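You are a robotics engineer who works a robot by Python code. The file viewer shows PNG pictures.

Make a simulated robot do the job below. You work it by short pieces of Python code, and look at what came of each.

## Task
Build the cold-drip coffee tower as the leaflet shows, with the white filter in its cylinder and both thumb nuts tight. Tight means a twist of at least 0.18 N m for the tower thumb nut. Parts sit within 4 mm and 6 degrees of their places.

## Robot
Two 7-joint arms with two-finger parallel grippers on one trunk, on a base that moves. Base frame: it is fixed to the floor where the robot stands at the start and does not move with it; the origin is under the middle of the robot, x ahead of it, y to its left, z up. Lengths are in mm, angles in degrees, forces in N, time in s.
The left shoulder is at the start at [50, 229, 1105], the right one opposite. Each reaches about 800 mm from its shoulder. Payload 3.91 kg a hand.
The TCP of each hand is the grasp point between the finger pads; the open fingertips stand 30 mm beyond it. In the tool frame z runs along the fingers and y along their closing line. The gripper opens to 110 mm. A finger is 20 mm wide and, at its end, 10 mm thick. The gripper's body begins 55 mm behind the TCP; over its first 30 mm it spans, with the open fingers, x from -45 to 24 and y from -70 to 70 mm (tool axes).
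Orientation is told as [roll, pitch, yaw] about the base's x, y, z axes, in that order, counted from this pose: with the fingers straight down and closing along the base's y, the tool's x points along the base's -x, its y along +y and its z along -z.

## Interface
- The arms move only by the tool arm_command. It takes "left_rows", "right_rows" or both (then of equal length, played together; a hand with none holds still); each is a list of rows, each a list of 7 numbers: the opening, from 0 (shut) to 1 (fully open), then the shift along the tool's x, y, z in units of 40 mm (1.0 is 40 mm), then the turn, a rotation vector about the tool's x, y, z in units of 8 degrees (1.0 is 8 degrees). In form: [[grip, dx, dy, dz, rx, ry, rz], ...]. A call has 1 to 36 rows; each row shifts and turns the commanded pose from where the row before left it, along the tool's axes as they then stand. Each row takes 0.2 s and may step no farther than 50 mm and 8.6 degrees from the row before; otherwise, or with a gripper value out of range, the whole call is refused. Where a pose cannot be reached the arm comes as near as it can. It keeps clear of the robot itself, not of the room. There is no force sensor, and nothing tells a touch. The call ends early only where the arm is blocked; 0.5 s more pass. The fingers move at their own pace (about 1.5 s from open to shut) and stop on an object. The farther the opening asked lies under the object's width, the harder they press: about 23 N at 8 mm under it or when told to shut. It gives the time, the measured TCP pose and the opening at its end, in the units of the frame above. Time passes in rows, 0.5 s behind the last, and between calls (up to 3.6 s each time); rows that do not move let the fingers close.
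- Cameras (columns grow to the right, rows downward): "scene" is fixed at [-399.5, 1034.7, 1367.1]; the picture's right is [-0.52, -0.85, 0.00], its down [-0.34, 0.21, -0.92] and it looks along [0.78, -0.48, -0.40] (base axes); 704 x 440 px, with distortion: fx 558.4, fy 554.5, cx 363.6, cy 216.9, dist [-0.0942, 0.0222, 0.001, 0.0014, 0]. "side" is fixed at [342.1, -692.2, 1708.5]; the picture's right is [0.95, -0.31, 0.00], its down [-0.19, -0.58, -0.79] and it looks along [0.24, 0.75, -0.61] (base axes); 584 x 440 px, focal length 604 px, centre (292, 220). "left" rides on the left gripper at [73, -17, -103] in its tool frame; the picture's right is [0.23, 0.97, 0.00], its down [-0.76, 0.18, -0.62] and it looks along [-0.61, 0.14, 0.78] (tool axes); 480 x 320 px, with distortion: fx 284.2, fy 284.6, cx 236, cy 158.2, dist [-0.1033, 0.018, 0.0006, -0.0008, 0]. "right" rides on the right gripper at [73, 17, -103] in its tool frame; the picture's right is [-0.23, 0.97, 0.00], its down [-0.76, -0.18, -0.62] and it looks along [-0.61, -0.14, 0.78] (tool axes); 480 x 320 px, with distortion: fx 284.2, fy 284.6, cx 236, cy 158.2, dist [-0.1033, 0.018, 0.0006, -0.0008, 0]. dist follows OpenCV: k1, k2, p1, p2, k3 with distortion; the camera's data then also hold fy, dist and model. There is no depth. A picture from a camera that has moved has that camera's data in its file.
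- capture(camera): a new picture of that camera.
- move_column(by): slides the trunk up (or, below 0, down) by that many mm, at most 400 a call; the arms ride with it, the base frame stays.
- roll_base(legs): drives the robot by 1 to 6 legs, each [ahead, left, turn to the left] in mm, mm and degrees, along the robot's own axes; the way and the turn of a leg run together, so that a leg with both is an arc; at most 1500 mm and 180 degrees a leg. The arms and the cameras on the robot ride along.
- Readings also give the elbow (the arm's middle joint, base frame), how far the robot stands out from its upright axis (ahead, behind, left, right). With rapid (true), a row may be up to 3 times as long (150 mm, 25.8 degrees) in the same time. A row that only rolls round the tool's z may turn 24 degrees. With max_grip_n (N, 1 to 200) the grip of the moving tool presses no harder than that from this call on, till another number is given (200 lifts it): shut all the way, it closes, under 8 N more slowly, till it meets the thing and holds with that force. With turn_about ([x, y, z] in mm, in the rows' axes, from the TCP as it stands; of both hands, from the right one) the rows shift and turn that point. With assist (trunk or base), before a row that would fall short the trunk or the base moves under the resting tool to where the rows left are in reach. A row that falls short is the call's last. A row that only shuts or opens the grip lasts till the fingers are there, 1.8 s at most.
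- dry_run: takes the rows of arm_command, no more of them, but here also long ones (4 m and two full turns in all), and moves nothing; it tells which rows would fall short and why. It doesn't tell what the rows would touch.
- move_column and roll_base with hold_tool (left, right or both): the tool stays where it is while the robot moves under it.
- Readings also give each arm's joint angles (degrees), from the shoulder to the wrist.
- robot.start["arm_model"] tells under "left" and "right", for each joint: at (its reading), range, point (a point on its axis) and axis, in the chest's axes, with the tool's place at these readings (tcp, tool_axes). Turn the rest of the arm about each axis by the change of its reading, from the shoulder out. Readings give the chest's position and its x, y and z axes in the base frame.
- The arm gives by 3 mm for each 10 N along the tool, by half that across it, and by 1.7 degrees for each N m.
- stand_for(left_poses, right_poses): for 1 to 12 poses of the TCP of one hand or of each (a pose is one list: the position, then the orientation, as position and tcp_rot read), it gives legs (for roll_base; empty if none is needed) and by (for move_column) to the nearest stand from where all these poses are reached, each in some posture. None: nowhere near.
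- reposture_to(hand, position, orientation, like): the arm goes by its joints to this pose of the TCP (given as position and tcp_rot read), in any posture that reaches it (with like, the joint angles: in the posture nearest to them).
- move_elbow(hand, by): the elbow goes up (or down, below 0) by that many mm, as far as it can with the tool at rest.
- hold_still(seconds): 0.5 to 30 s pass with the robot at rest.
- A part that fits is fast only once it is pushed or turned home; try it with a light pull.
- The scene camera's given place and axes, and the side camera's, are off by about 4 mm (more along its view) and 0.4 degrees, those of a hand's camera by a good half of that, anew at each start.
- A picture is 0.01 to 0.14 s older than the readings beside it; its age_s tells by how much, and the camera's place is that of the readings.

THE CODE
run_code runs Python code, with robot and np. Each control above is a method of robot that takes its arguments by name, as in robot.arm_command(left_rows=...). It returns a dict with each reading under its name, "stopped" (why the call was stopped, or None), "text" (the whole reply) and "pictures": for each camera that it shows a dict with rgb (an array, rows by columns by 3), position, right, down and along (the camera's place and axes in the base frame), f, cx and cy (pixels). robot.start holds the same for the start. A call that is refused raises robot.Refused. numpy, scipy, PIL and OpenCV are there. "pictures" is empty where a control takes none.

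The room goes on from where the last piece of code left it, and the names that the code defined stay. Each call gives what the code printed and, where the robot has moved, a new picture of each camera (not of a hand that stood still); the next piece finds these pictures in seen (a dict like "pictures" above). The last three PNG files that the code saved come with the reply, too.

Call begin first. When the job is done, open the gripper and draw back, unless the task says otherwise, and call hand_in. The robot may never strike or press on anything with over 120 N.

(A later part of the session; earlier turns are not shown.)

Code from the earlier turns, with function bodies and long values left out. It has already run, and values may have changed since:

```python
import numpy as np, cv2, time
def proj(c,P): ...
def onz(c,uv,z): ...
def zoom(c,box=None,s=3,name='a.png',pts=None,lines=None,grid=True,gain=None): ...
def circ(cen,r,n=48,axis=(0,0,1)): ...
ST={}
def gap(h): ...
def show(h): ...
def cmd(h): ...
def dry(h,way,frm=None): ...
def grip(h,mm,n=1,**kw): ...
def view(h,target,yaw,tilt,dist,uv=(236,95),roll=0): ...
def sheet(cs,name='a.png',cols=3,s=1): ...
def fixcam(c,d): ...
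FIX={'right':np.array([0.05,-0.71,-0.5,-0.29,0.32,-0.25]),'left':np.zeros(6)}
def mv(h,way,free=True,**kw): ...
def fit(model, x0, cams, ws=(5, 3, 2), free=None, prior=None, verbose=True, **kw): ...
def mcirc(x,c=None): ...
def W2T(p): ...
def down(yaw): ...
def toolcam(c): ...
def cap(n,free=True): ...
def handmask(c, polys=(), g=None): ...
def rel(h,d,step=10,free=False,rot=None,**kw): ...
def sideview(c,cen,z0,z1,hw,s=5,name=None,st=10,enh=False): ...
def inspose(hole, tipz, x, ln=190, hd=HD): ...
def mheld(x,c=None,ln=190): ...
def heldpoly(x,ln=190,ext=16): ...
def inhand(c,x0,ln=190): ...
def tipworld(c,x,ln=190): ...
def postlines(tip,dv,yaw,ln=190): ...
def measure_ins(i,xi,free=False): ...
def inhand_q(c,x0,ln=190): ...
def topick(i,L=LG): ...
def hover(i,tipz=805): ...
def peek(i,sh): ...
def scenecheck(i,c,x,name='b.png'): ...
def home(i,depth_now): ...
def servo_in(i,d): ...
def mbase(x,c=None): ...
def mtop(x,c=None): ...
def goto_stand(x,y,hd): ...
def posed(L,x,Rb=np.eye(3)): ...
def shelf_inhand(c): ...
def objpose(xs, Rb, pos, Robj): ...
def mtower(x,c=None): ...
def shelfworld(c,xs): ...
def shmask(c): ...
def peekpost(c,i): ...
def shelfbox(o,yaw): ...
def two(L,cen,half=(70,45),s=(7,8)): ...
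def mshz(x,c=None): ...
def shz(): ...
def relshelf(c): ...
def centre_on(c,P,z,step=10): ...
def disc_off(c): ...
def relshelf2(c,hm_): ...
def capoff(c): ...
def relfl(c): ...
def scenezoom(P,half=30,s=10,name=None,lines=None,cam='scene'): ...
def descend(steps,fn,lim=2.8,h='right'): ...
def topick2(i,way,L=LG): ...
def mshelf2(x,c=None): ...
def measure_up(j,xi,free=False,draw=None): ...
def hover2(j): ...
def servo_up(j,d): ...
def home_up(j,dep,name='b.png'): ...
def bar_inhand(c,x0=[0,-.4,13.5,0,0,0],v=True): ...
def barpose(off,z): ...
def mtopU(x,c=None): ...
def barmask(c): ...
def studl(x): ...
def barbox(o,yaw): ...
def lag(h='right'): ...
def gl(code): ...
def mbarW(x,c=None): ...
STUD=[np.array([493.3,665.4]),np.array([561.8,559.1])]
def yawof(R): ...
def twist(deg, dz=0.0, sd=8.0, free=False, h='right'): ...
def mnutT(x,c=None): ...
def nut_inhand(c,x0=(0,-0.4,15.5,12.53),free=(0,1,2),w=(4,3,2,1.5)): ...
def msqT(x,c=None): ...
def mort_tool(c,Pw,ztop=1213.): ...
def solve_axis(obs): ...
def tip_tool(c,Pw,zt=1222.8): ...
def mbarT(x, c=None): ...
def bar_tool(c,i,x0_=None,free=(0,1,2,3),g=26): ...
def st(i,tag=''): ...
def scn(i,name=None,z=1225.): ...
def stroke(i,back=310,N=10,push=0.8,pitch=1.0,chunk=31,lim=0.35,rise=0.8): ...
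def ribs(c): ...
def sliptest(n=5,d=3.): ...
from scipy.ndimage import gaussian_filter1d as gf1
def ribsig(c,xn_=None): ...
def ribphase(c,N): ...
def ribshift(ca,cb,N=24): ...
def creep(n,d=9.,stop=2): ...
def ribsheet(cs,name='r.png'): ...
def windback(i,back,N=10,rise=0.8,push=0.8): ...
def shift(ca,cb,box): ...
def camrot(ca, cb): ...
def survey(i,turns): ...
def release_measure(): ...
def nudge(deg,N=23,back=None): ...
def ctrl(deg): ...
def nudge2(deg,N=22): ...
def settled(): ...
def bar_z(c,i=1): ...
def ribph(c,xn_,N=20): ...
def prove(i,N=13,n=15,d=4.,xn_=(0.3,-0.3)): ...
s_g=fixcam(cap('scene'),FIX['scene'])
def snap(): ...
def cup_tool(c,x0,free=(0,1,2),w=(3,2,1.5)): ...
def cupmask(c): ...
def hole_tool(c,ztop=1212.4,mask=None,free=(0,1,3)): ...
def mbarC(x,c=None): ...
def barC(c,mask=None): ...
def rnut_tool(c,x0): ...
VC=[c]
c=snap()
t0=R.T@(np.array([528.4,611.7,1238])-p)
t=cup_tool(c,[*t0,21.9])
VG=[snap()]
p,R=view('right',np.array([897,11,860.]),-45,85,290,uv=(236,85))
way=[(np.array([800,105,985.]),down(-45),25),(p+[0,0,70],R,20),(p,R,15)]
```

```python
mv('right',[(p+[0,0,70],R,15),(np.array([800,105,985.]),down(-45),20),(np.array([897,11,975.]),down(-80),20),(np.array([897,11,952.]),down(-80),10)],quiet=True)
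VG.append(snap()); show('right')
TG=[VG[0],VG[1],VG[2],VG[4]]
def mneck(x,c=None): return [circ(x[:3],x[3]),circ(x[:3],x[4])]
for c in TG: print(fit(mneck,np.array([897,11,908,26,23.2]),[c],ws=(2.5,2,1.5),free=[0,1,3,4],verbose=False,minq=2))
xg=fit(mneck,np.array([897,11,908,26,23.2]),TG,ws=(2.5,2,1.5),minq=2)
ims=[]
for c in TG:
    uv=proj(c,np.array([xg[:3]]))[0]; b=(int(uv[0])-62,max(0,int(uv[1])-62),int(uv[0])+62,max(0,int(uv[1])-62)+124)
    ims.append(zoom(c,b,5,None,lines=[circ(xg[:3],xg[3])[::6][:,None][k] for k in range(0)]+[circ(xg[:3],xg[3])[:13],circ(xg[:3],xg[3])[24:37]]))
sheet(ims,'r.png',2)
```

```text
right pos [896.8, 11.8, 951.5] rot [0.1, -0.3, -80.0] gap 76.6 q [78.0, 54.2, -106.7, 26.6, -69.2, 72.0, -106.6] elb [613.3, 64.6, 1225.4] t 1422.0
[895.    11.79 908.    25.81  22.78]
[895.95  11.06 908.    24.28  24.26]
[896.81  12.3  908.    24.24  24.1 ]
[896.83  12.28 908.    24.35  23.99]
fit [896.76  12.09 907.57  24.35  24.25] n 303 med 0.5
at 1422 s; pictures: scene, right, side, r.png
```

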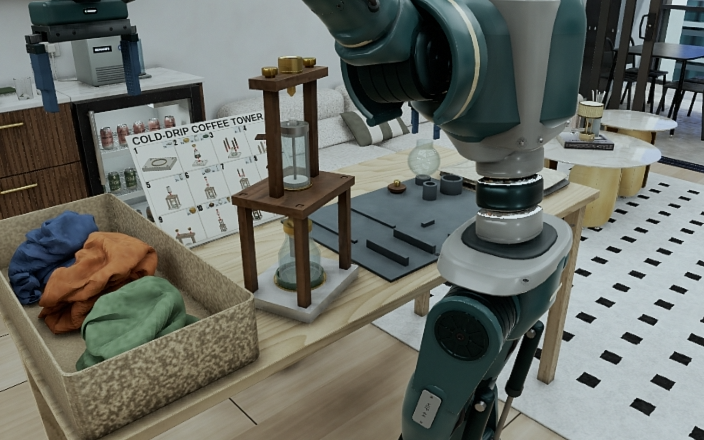

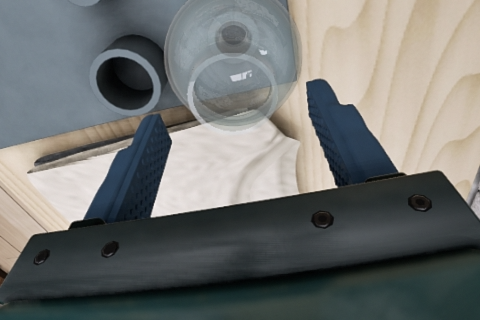

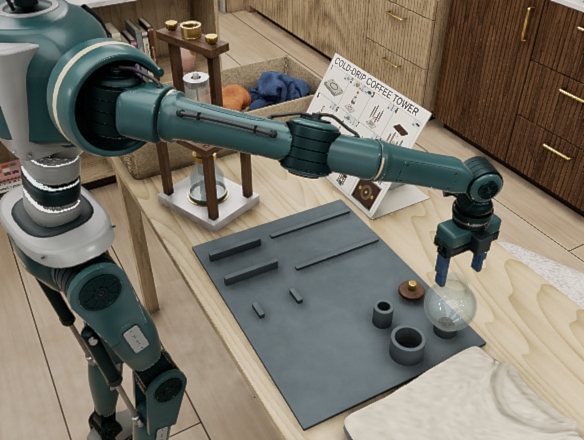

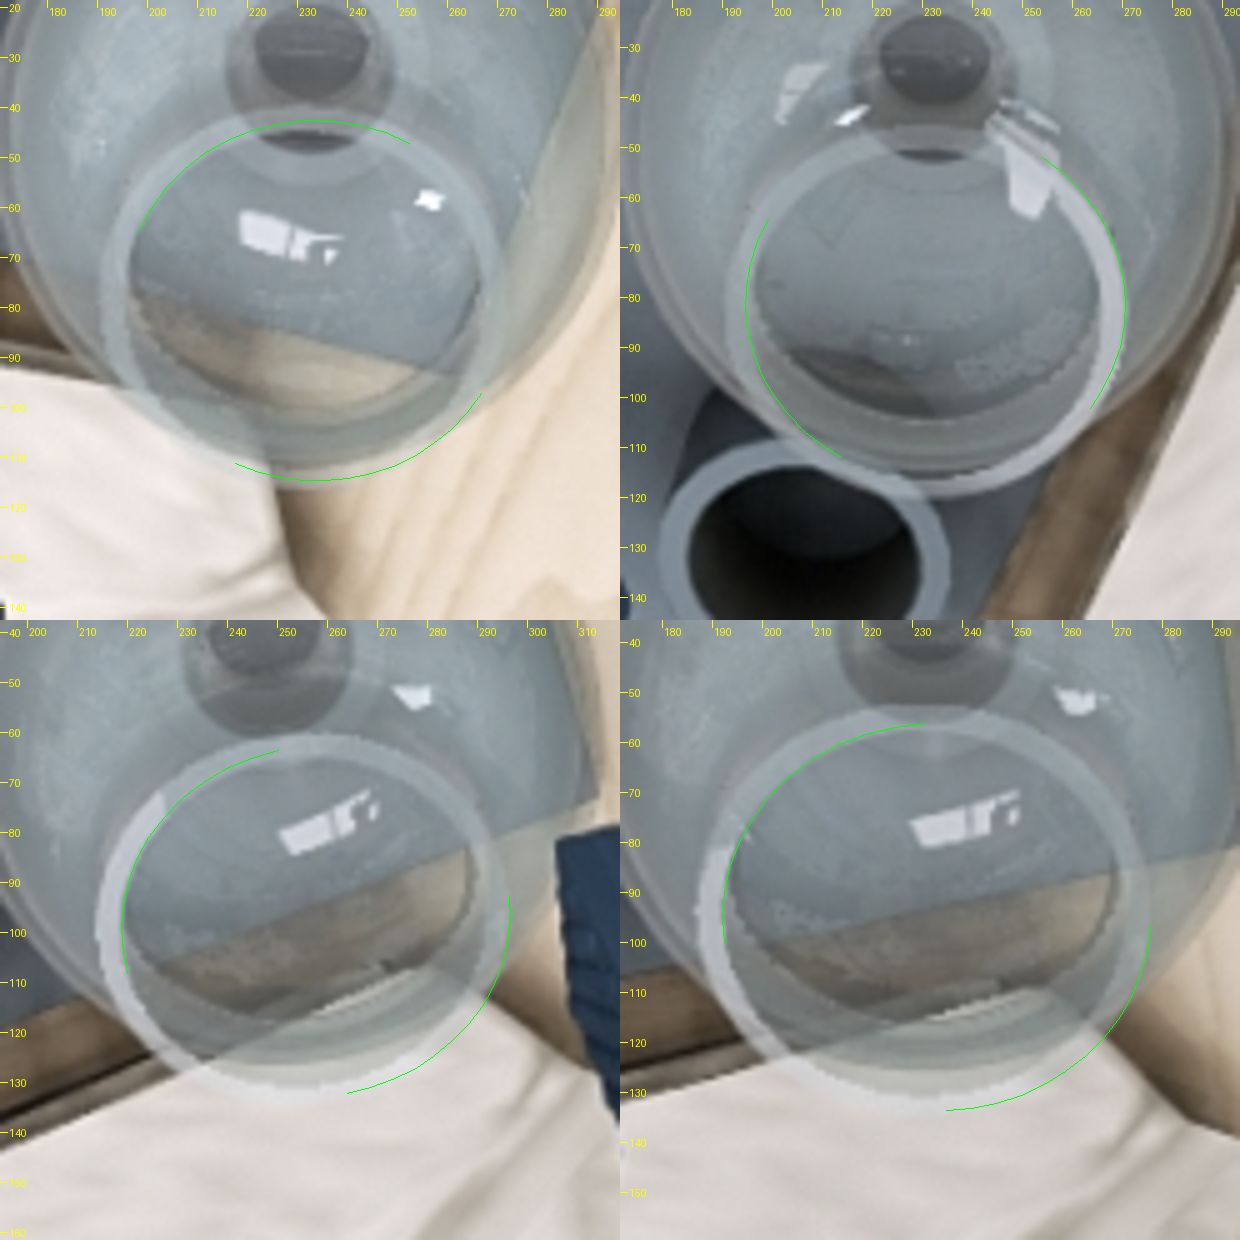

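```python
for c in TG: print(fit(mneck,np.array([895.3,12.2,908,25.8,22.8]),[c],ws=(2,1.5,1.5),free=[0,1],verbose=False,minq=2))
xg=fit(mneck,np.array([895.3,12.2,908,25.8,22.8]),TG,ws=(2,1.5,1.5),free=[0,1,2],minq=2)
def neck_tool(c,x0,free=(0,1,2),w=(2,1.5,1.5)):
    return fit(mneck,np.array([*x0[:3],25.8,22.8],float),[toolcam(c)],ws=w,free=list(free),verbose=False,mask=handmask(c),minq=2)
c=TG[-1]; p,R=c['est']; t=neck_tool(c,R.T@(xg[:3]-p)); print(t)
grip('right',70)
p,R=cmd('right'); d=R@np.array([t[0]-0.15,t[1]+0.4,0])
rel('right',[d[0],d[1],-(t[2]-25)],step=6,quiet=True)
c=settled(); t=neck_tool(c,[0.1,-0.3,25],w=(2.5,2,1.5)); print(t,cmd('right')[0],lag()); show('right')
zoom(toolcam(c),(130,0,350,190),5,'r.png',lines=[l_[k:k+6] for l_ in mneck(t) for k in (0,12,24,36)])
```

```text
[895.    11.79 908.    25.8   22.8 ]
[895.15  12.71 908.    25.8   22.8 ]
[895.21  12.81 908.    25.8   22.8 ]
[895.26  13.14 908.    25.8   22.8 ]
fit [895.16  12.69 907.62  25.8   22.8 ] n 348 med 0.27
[ 2.26 -0.89 44.09 25.8  22.8 ]
right gap 70.2 pos [896.8, 11.8, 951.5] 
[-0.21 -0.9  25.83 25.8  22.8 ] [895.83  13.02 932.71] (array([ 0.1, -0.5,  0.3]), array([-0.11, -0.07,  0.07]))
right pos [895.9, 12.5, 933.0] rot [0.1, -0.2, -79.9] gap 70.2 q [74.8, 51.8, -105.6, 22.6, -67.8, 70.8, -108.3] elb [616.5, 73.7, 1214.5] t 1424.4
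at 1424 s; pictures: scene, right, side, r.png
```

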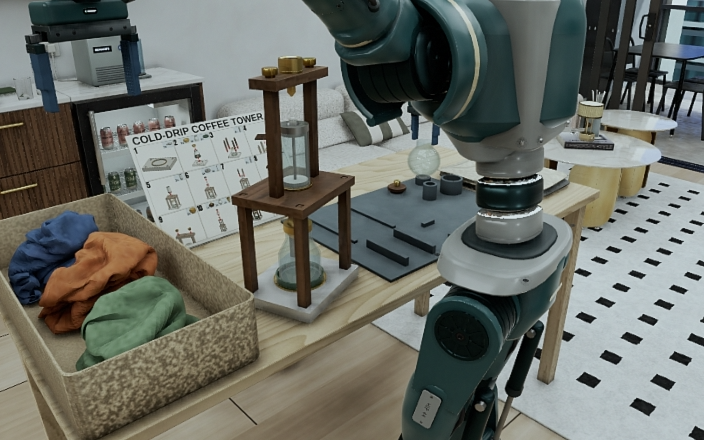

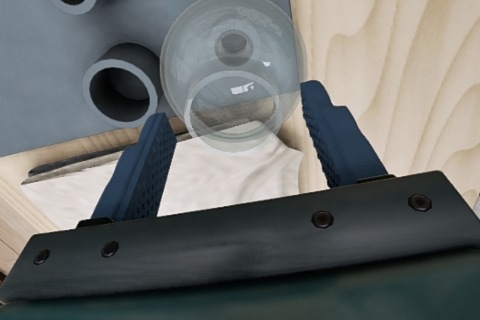

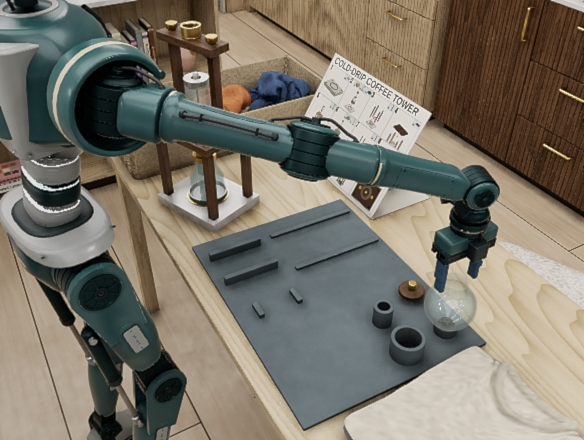

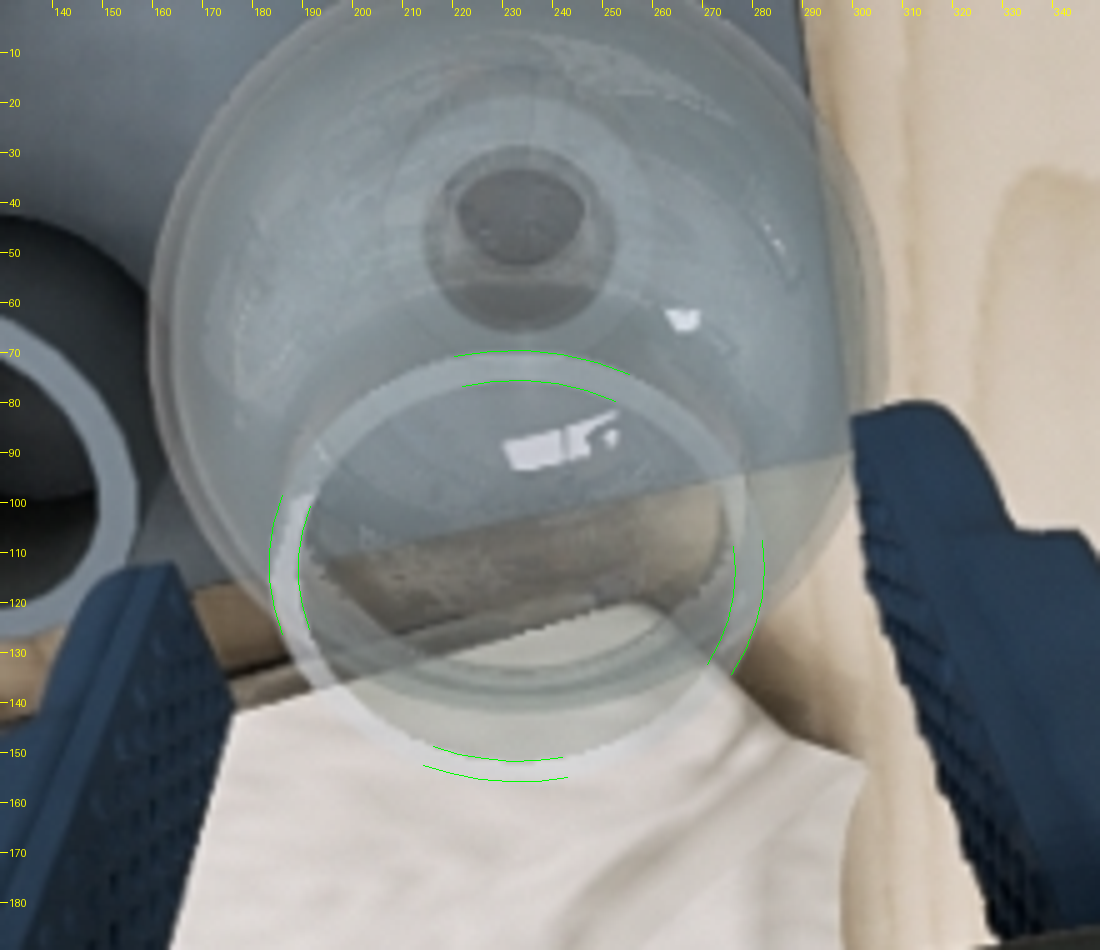

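```python
p,R=cmd('right'); d=R@np.array([t[0]-0.15,t[1]+0.35,0])
rel('right',[d[0],d[1],-(t[2]-13.2)],step=4,quiet=True)
c=settled(); t=neck_tool(c,[0.1,-0.3,13.2],w=(2.5,2,1.5)); print('before',t,cmd('right')[0],lag())
def msph(x,c):
    cen=np.array(x[:3]); d=cen-c['position']; L_=np.linalg.norm(d); d/=L_; r=x[3]
    return [circ(cen-d*r*r/L_,r*np.sqrt(1-r*r/L_**2),96,d)]
def sph_tool(c,x0,free=(0,1,2),w=(3,2,1.5)):
    ct=toolcam(c); m=handmask(c,polys=[[tuple(q) for z in (12,34) for q in circ([0,-0.3,z],28,24)]])
    return fit(msph,np.array(x0,float),[ct],ws=w,free=list(free),verbose=False,mask=m,minq=2)
xs0=sph_tool(c,[t[0],t[1],t[2]+65.5,51],free=(0,1,3)); print('sphere',xs0)
cg0=c
if abs(t[1]+0.3)>0.7 or abs(t[0]-0.1)>1.2:
    p,R=cmd('right'); rel('right',R@np.array([t[0]-0.1,t[1]+0.3,0]),step=2,quiet=True)
grip('right',41,max_grip_n=16)
c=settled(); t=neck_tool(c,t); print('gripped',t,sph_tool(c,xs0,free=(0,1,3)))
for dz in (4,12,24):
    rel('right',[0,0,dz],step=3,quiet=True); c=settled(); t=neck_tool(c,t); xs1=sph_tool(c,xs0,free=(0,1,3)); print(dz,t,xs1,gap('right'),lag()[0])
zoom(toolcam(c),(130,0,350,190),5,'r.png',lines=[l_[k:k+6] for l_ in mneck(t) for k in (0,12,24,36)]+[msph(xs1,toolcam(c))[0][k:k+8] for k in range(0,96,16)])
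cs_=fixcam(cap('side'),FIX['side']); cc_=fixcam(cap('scene'),FIX['scene'])
P=cmd('right')[0]
sheet([sideview(cs_,P[:2],770,970,60,s=5,name=None),sideview(cc_,P[:2],770,970,60,s=5,name=None)],'s.png',2)
```

```text
before [ 0.89 -0.4  12.09 25.8  22.8 ] [895.35  12.57 920.08] (array([ 1. , -0.4, -0.8]), array([-0.2 , -0.09,  0.07]))
sphere [ 0.33 -0.67 77.59 51.41]
right gap 49.5 pos [896.3, 12.2, 919.3] 
gripped [ 0.88 -0.3  12.21 25.8  22.8 ] [ 0.42 -0.59 77.59 51.39]
4 [ 0.88 -0.3  12.23 25.8  22.8 ] [ 0.46 -0.58 77.59 51.37] 49.5 [ 0.5 -1.  -0.9]
12 [ 0.98 -0.27 11.95 25.8  22.8 ] [ 0.31 -0.58 77.59 51.46] 49.5 [ 1.4 -0.7 -1. ]
24 [ 0.82 -0.39 12.31 25.8  22.8 ] [ 0.44 -0.59 77.59 51.38] 49.5 [ 1.1 -0.1 -0.7]
at 1435 s; pictures: scene, right, side, r.png, s.png
```

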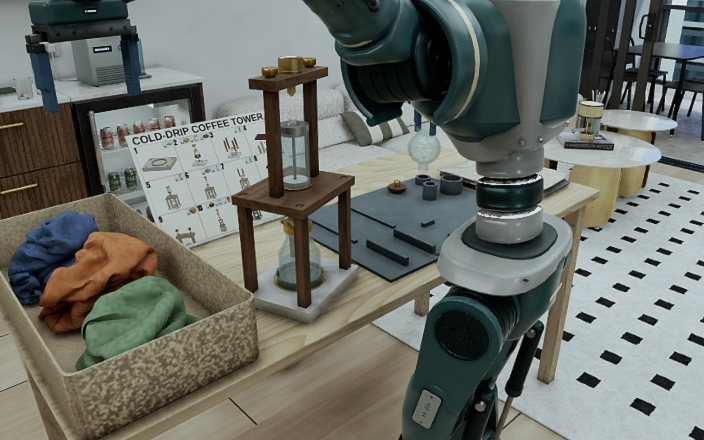

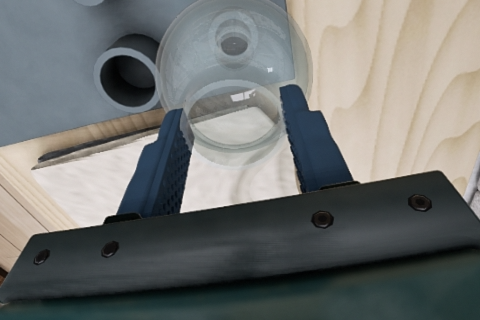

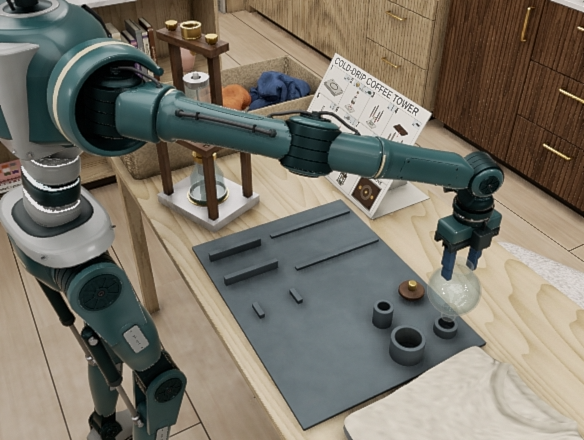

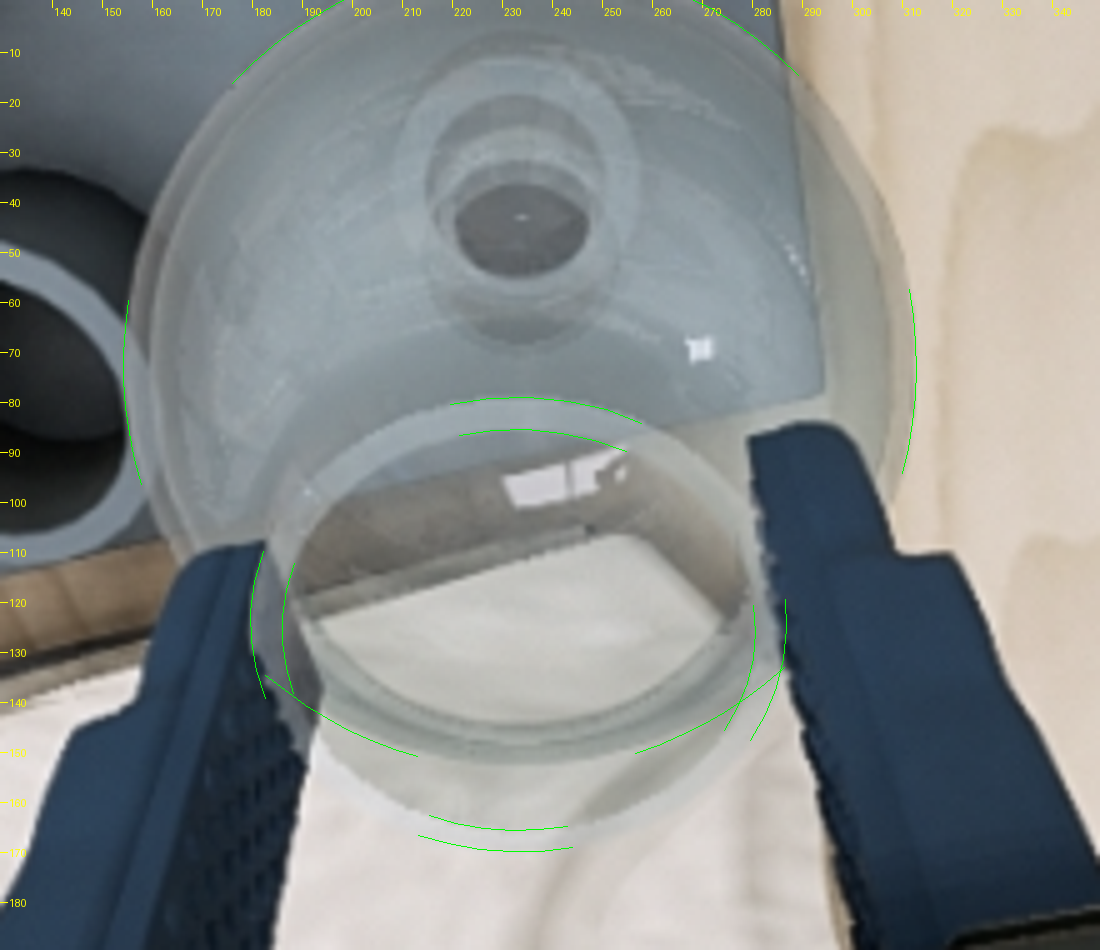

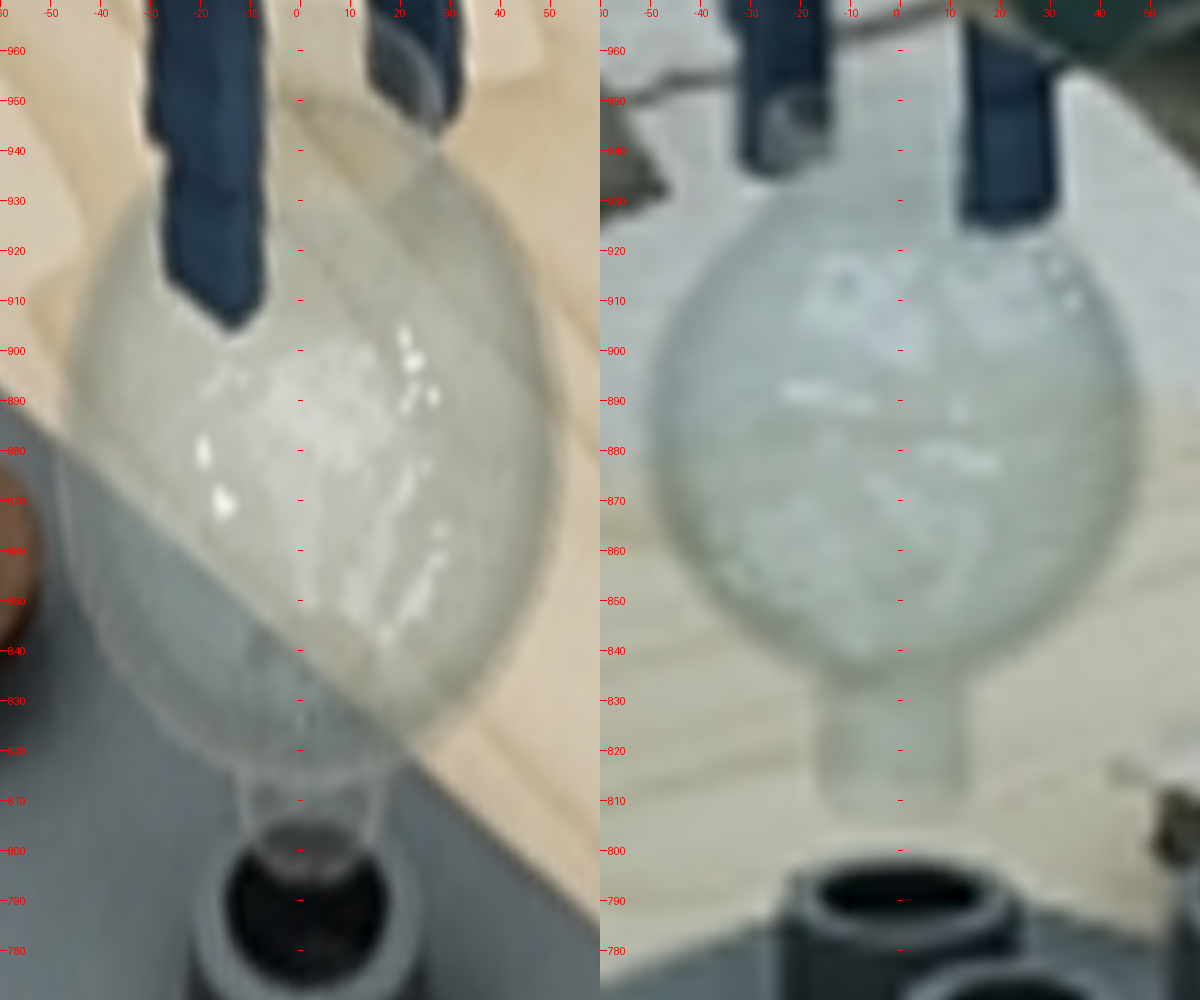

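```python
xneck=t.copy(); xsph=xs1.copy()
mv('right',[(np.array([880,28,1000.]),down(-80),8),(np.array([850,60,1060.]),down(-70),14),(np.array([720,230,1240.]),down(-60),20),(np.array([660,400,1420.]),down(-57),20),(np.array([560,560,1425.]),down(-57),16),(np.array([528.5,611.3,1425.]),down(-57),10),(np.array([528.5,611.3,1411.]),down(-57),6)])
c=snap(); t=neck_tool(c,xneck); print(t,sph_tool(c,xsph,free=(0,1,3)),gap('right')); show('right')
zoom(toolcam(c),(130,0,350,190),5,'r.png',gain=1.1)
scenezoom(np.array([528.4,611.7,1255.]),36,12,'s.png')
```

```text
right at [ 531.1  611.7 1409.1] err [ 2.6  0.4 -1.9] roterr [-0.02  0.22 -0.1 ] gap 49.5
[ 0.93 -0.3  12.13 25.8  22.8 ] [ 0.71 -0.71 77.59 51.39] 49.5
right pos [531.2, 611.5, 1409.4] rot [-0.2, 0.1, -57.1] gap 49.5 q [141.2, -4.5, -102.2, 58.3, -38.0, 104.2, -35.8] elb [503.3, 324.5, 1510.3] t 1448.4
at 1448 s; pictures: scene, right, side, r.png, s.png
```

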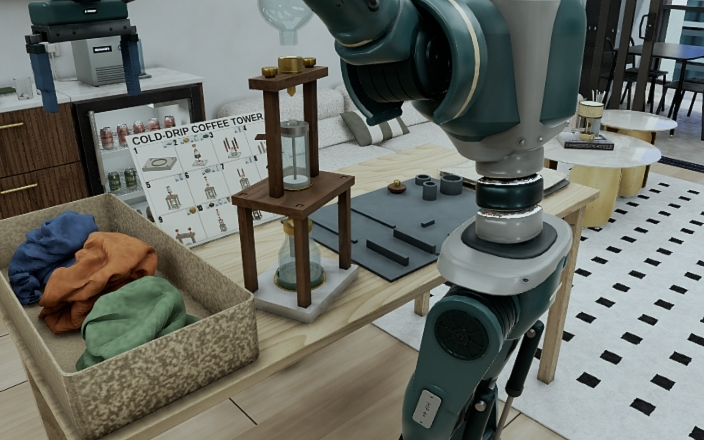

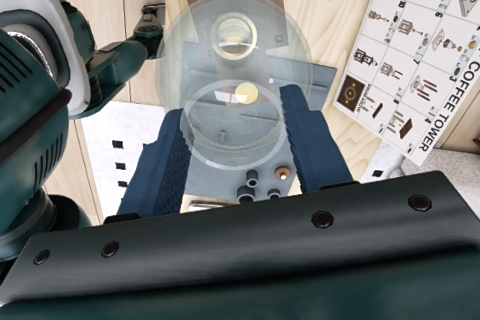

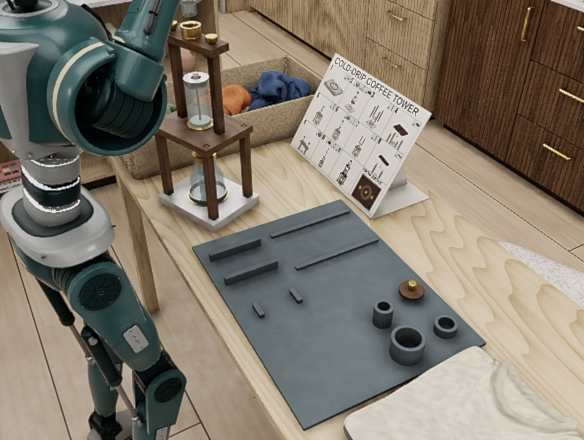

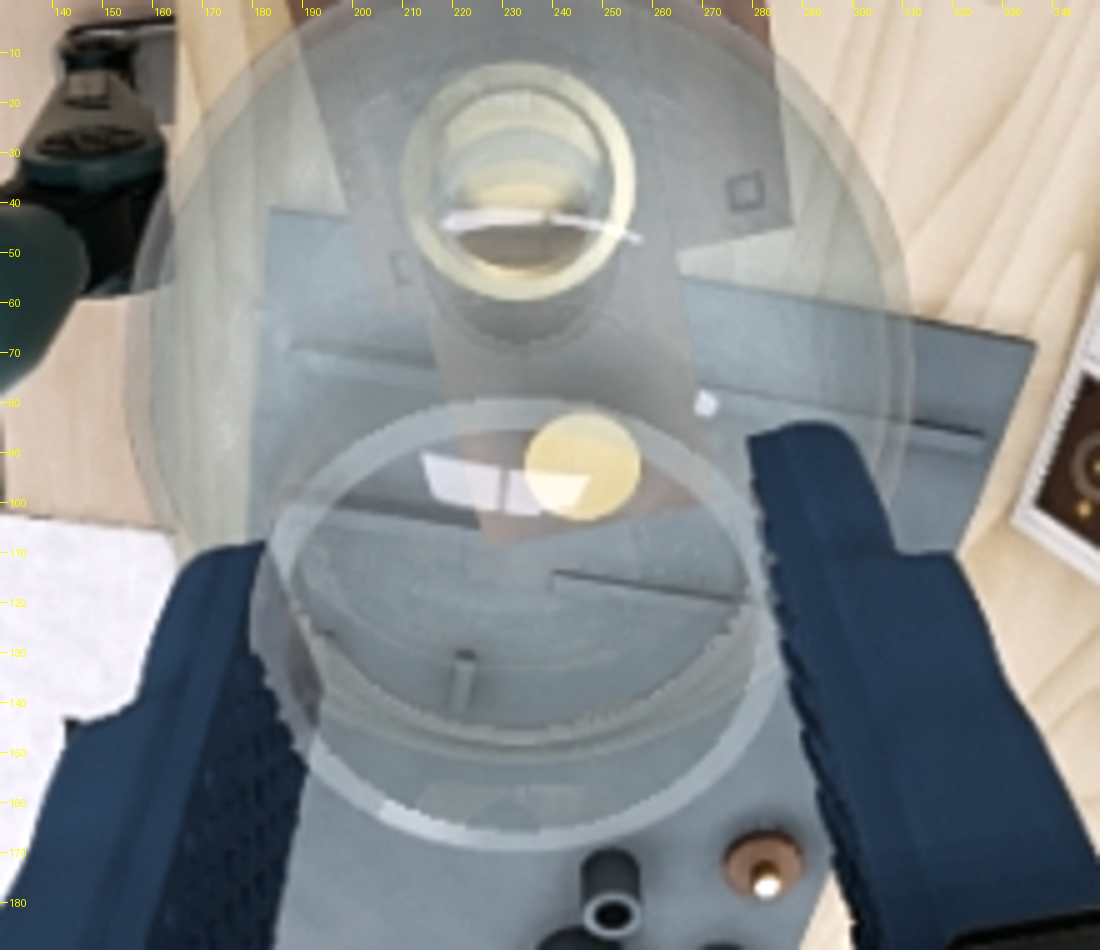

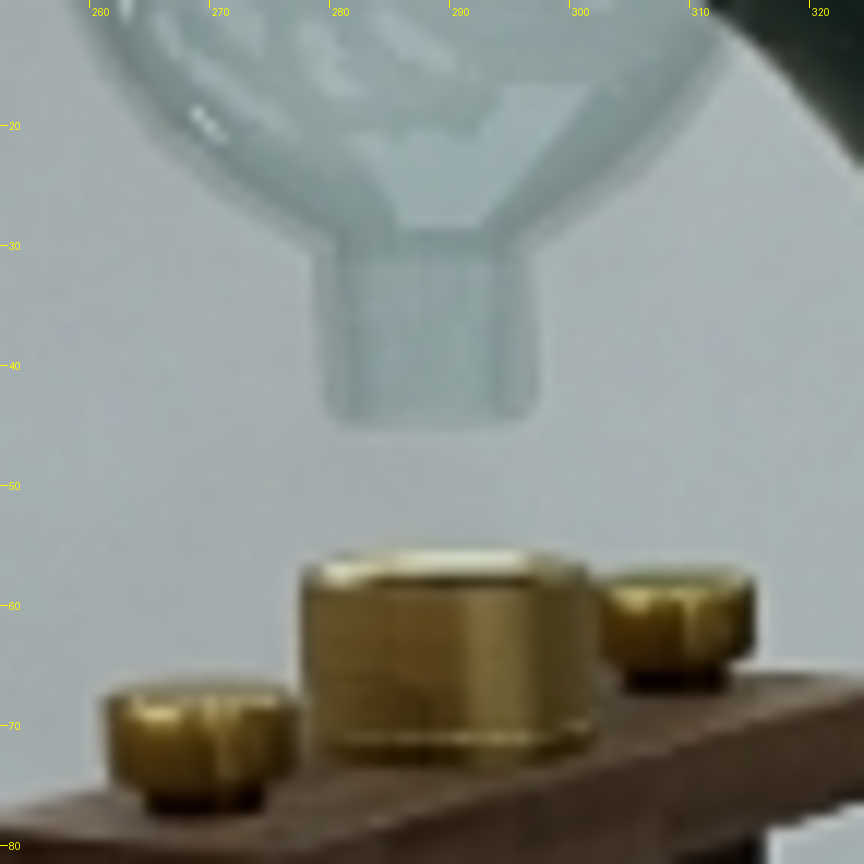

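```python
def cupfar(c):
    p,R=c['est']; t0=R.T@(np.array([528.5,611.3,1239])-p); t0[:2]=(0.5,-0.8)
    return fit(mnutT,np.array([*t0,21.9]),[toolcam(c)],ws=(3,2,1.5),free=[0,1,3],verbose=False,minq=2)
print('cup',cupfar(c))
ct=toolcam(c)
print('spigot bottom bore',onz(ct,(233.9,45.3),151.5))
cs_=fixcam(cap('side'),FIX['side']); cc_=fixcam(cap('scene'),FIX['scene'])
sheet([sideview(cs_,np.array([528.5,611.3]),1195,1300,40,s=9,name=None),sideview(cc_,np.array([528.5,611.3]),1195,1300,40,s=9,name=None)],'s.png',2)
zoom(ct,(200,5,268,75),14,'r.png',gain=1.0,lines=[l_[k:k+4] for l_ in mnutT(cupfar(c))+[circ([0.4,-1.0,151.5],12),circ([0.4,-1.0,151.5],15)] for k in (0,12,24,36)])
```

```text
cup [  1.16  -1.58 171.25  21.93]
spigot bottom bore [ -1.05  -1.2  151.5 ]
at 1448 s; pictures: s.png, r.png
```

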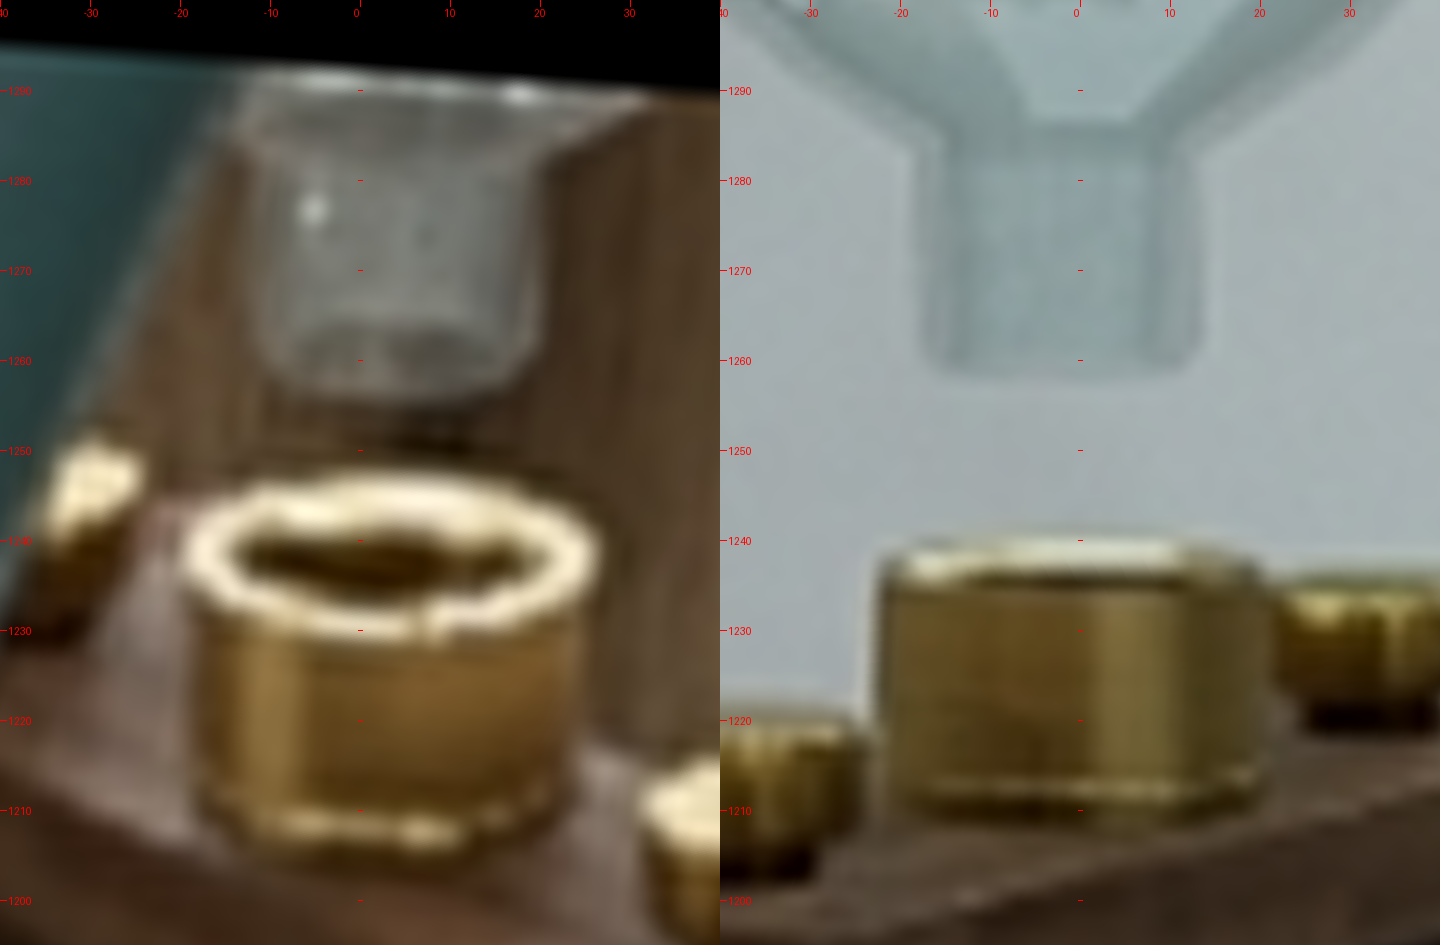

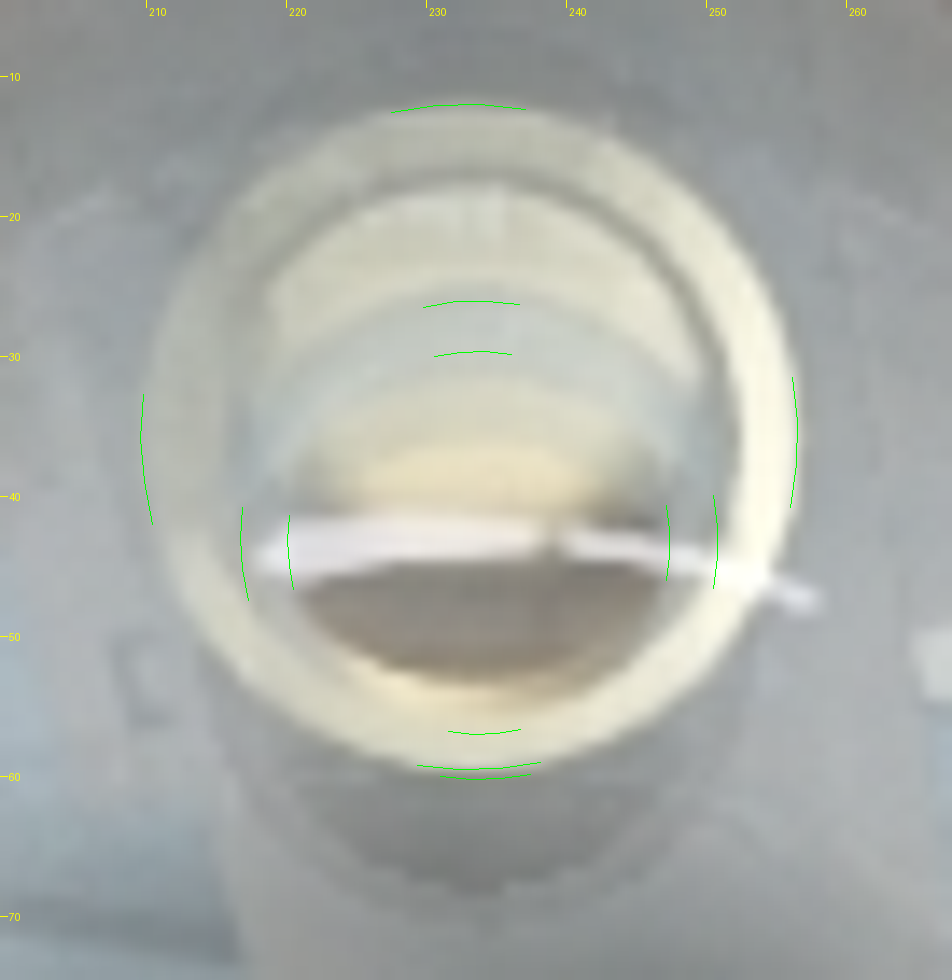

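```python
def twoviews(z0=1195,z1=1285,name='s.png',s=9,hw=40):
    cs_=fixcam(cap('side'),FIX['side']); cc_=fixcam(cap('scene'),FIX['scene'])
    return sheet([sideview(cs_,np.array([528.5,611.3]),z0,z1,hw,s=s,name=None),sideview(cc_,np.array([528.5,611.3]),z0,z1,hw,s=s,name=None)],name,2)
rel('right',[-0.7,-0.7,-16],step=4,quiet=True)
c=settled(); print(cmd('right')[0],lag(),'cup',cupfar(c),neck_tool(c,xneck))
twoviews()
```

```text
[ 528.38  610.59 1394.54] (array([ 1.8,  2.2, -0.3]), array([-0.02,  0.15, -0.04])) cup [  1.43  -1.61 155.09  21.84] [ 0.94 -0.32 12.12 25.8  22.8 ]
at 1451 s; pictures: scene, right, side, s.png
```

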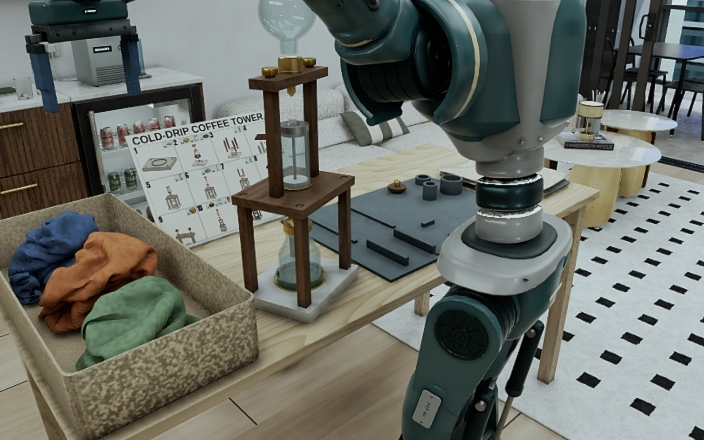

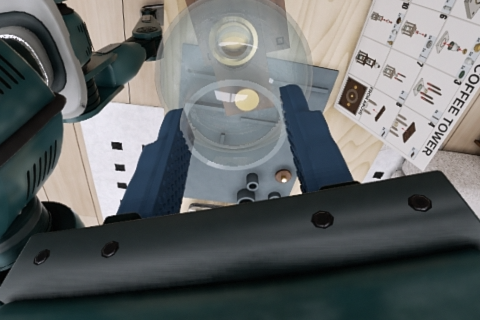

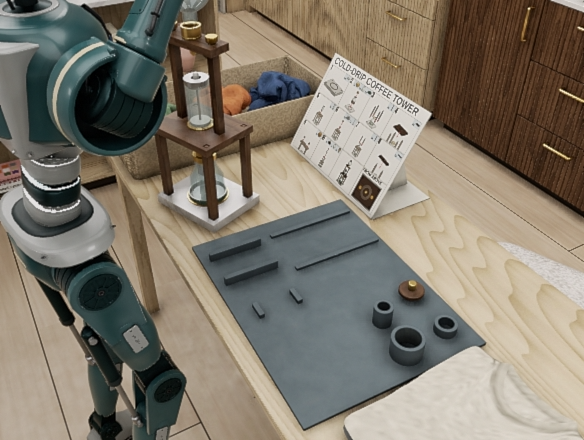

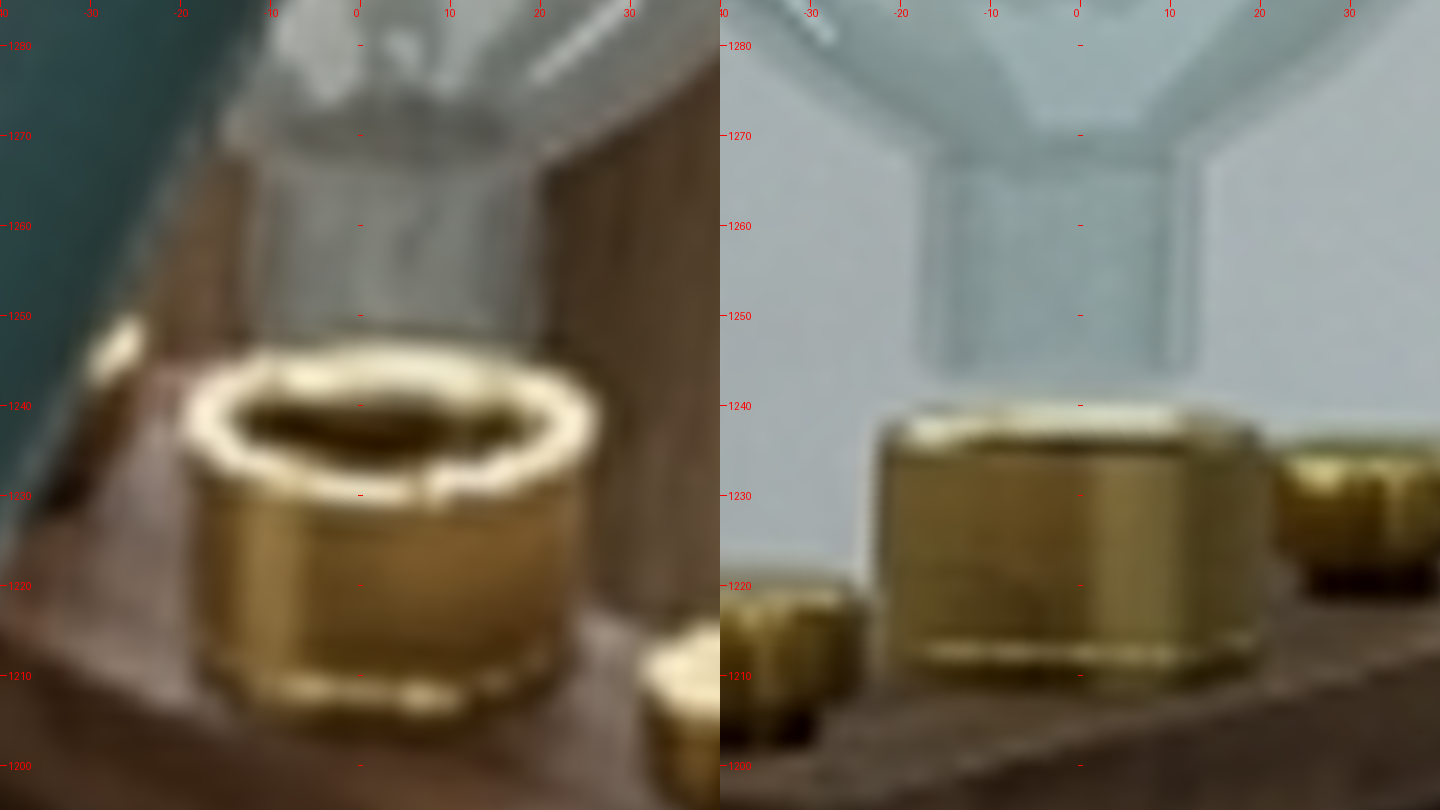

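```python
def rnut(c):
    p,R=c['est']; t0=R.T@(np.array([*STUD[1],1230.5])-p)
    return t0
def globe_z(cc):
    return shift(s_ref,cc,(255,2,282,22))
rel('right',[-0.6,-0.9,-1.5],step=2,quiet=True)
c=settled(); print(cmd('right')[0],lag(),'cup',cupfar(c))
twoviews(name='s1.png')
s_ref=fixcam(cap('scene'),FIX['scene']); z_ref=cmd('right')[0][2]
def edge_v(cc,u0,u1,v0=0,v1=56):
    g=cc['rgb'][v0:v1,u0:u1].astype(float).mean((1,2)); d=np.diff(gf1(g,0.7)); k=np.argmax(d[1:-1])+1
    a_,b_,c_=d[k-1:k+2]; return v0+k+0.5+0.5*(a_-c_)/(a_-2*b_+c_)
for k in range(5):
    rel('right',[0,0,-2],step=2,quiet=True); c=settled(); cc=fixcam(cap('scene'),FIX['scene'])
    l=lag()
    print('cmd %.1f'%cmd('right')[0][2],'edge %.2f'%edge_v(cc,268,272),'lag',l[0],'neck',np.round(neck_tool(c,xneck)[:3],1),'sphere',np.round(sph_tool(c,xsph,free=(0,1,3))[:2],1),'bar',shift(s_g,cc,(243,78,285,96)))
    if l[0][2]>2.8: break
twoviews()
```

```text
[ 527.78  609.69 1393.04] (array([ 1.6, -0.3,  0.3]), array([-0.02,  0.15, -0.04])) cup [  2.21  -0.14 153.65  21.88]
cmd 1391.0 edge 33.59 lag [3.2 0.9 0.7] neck [ 0.9 -0.3 12.1] sphere [ 0.7 -0.7] bar [0.03 0.07]
cmd 1389.0 edge 34.59 lag [2.4 0.1 0.4] neck [ 0.9 -0.3 12.1] sphere [ 0.6 -0.7] bar [0.02 0.06]
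cmd 1387.0 edge 35.72 lag [2.8 1.1 0.5] neck [ 0.9 -0.3 12.1] sphere [ 0.6 -0.7] bar [0.03 0.08]
cmd 1385.0 edge 36.90 lag [ 2.4  1.  -0.7] neck [ 0.9 -0.3 12.1] sphere [ 0.5 -0.7] bar [0.05 0.08]
cmd 1383.0 edge 38.20 lag [ 2.2  0.  -0.4] neck [ 0.9 -0.3 12.2] sphere [ 0.6 -0.7] bar [0.03 0.08]
at 1459 s; pictures: scene, right, side, s1.png, s.png
```

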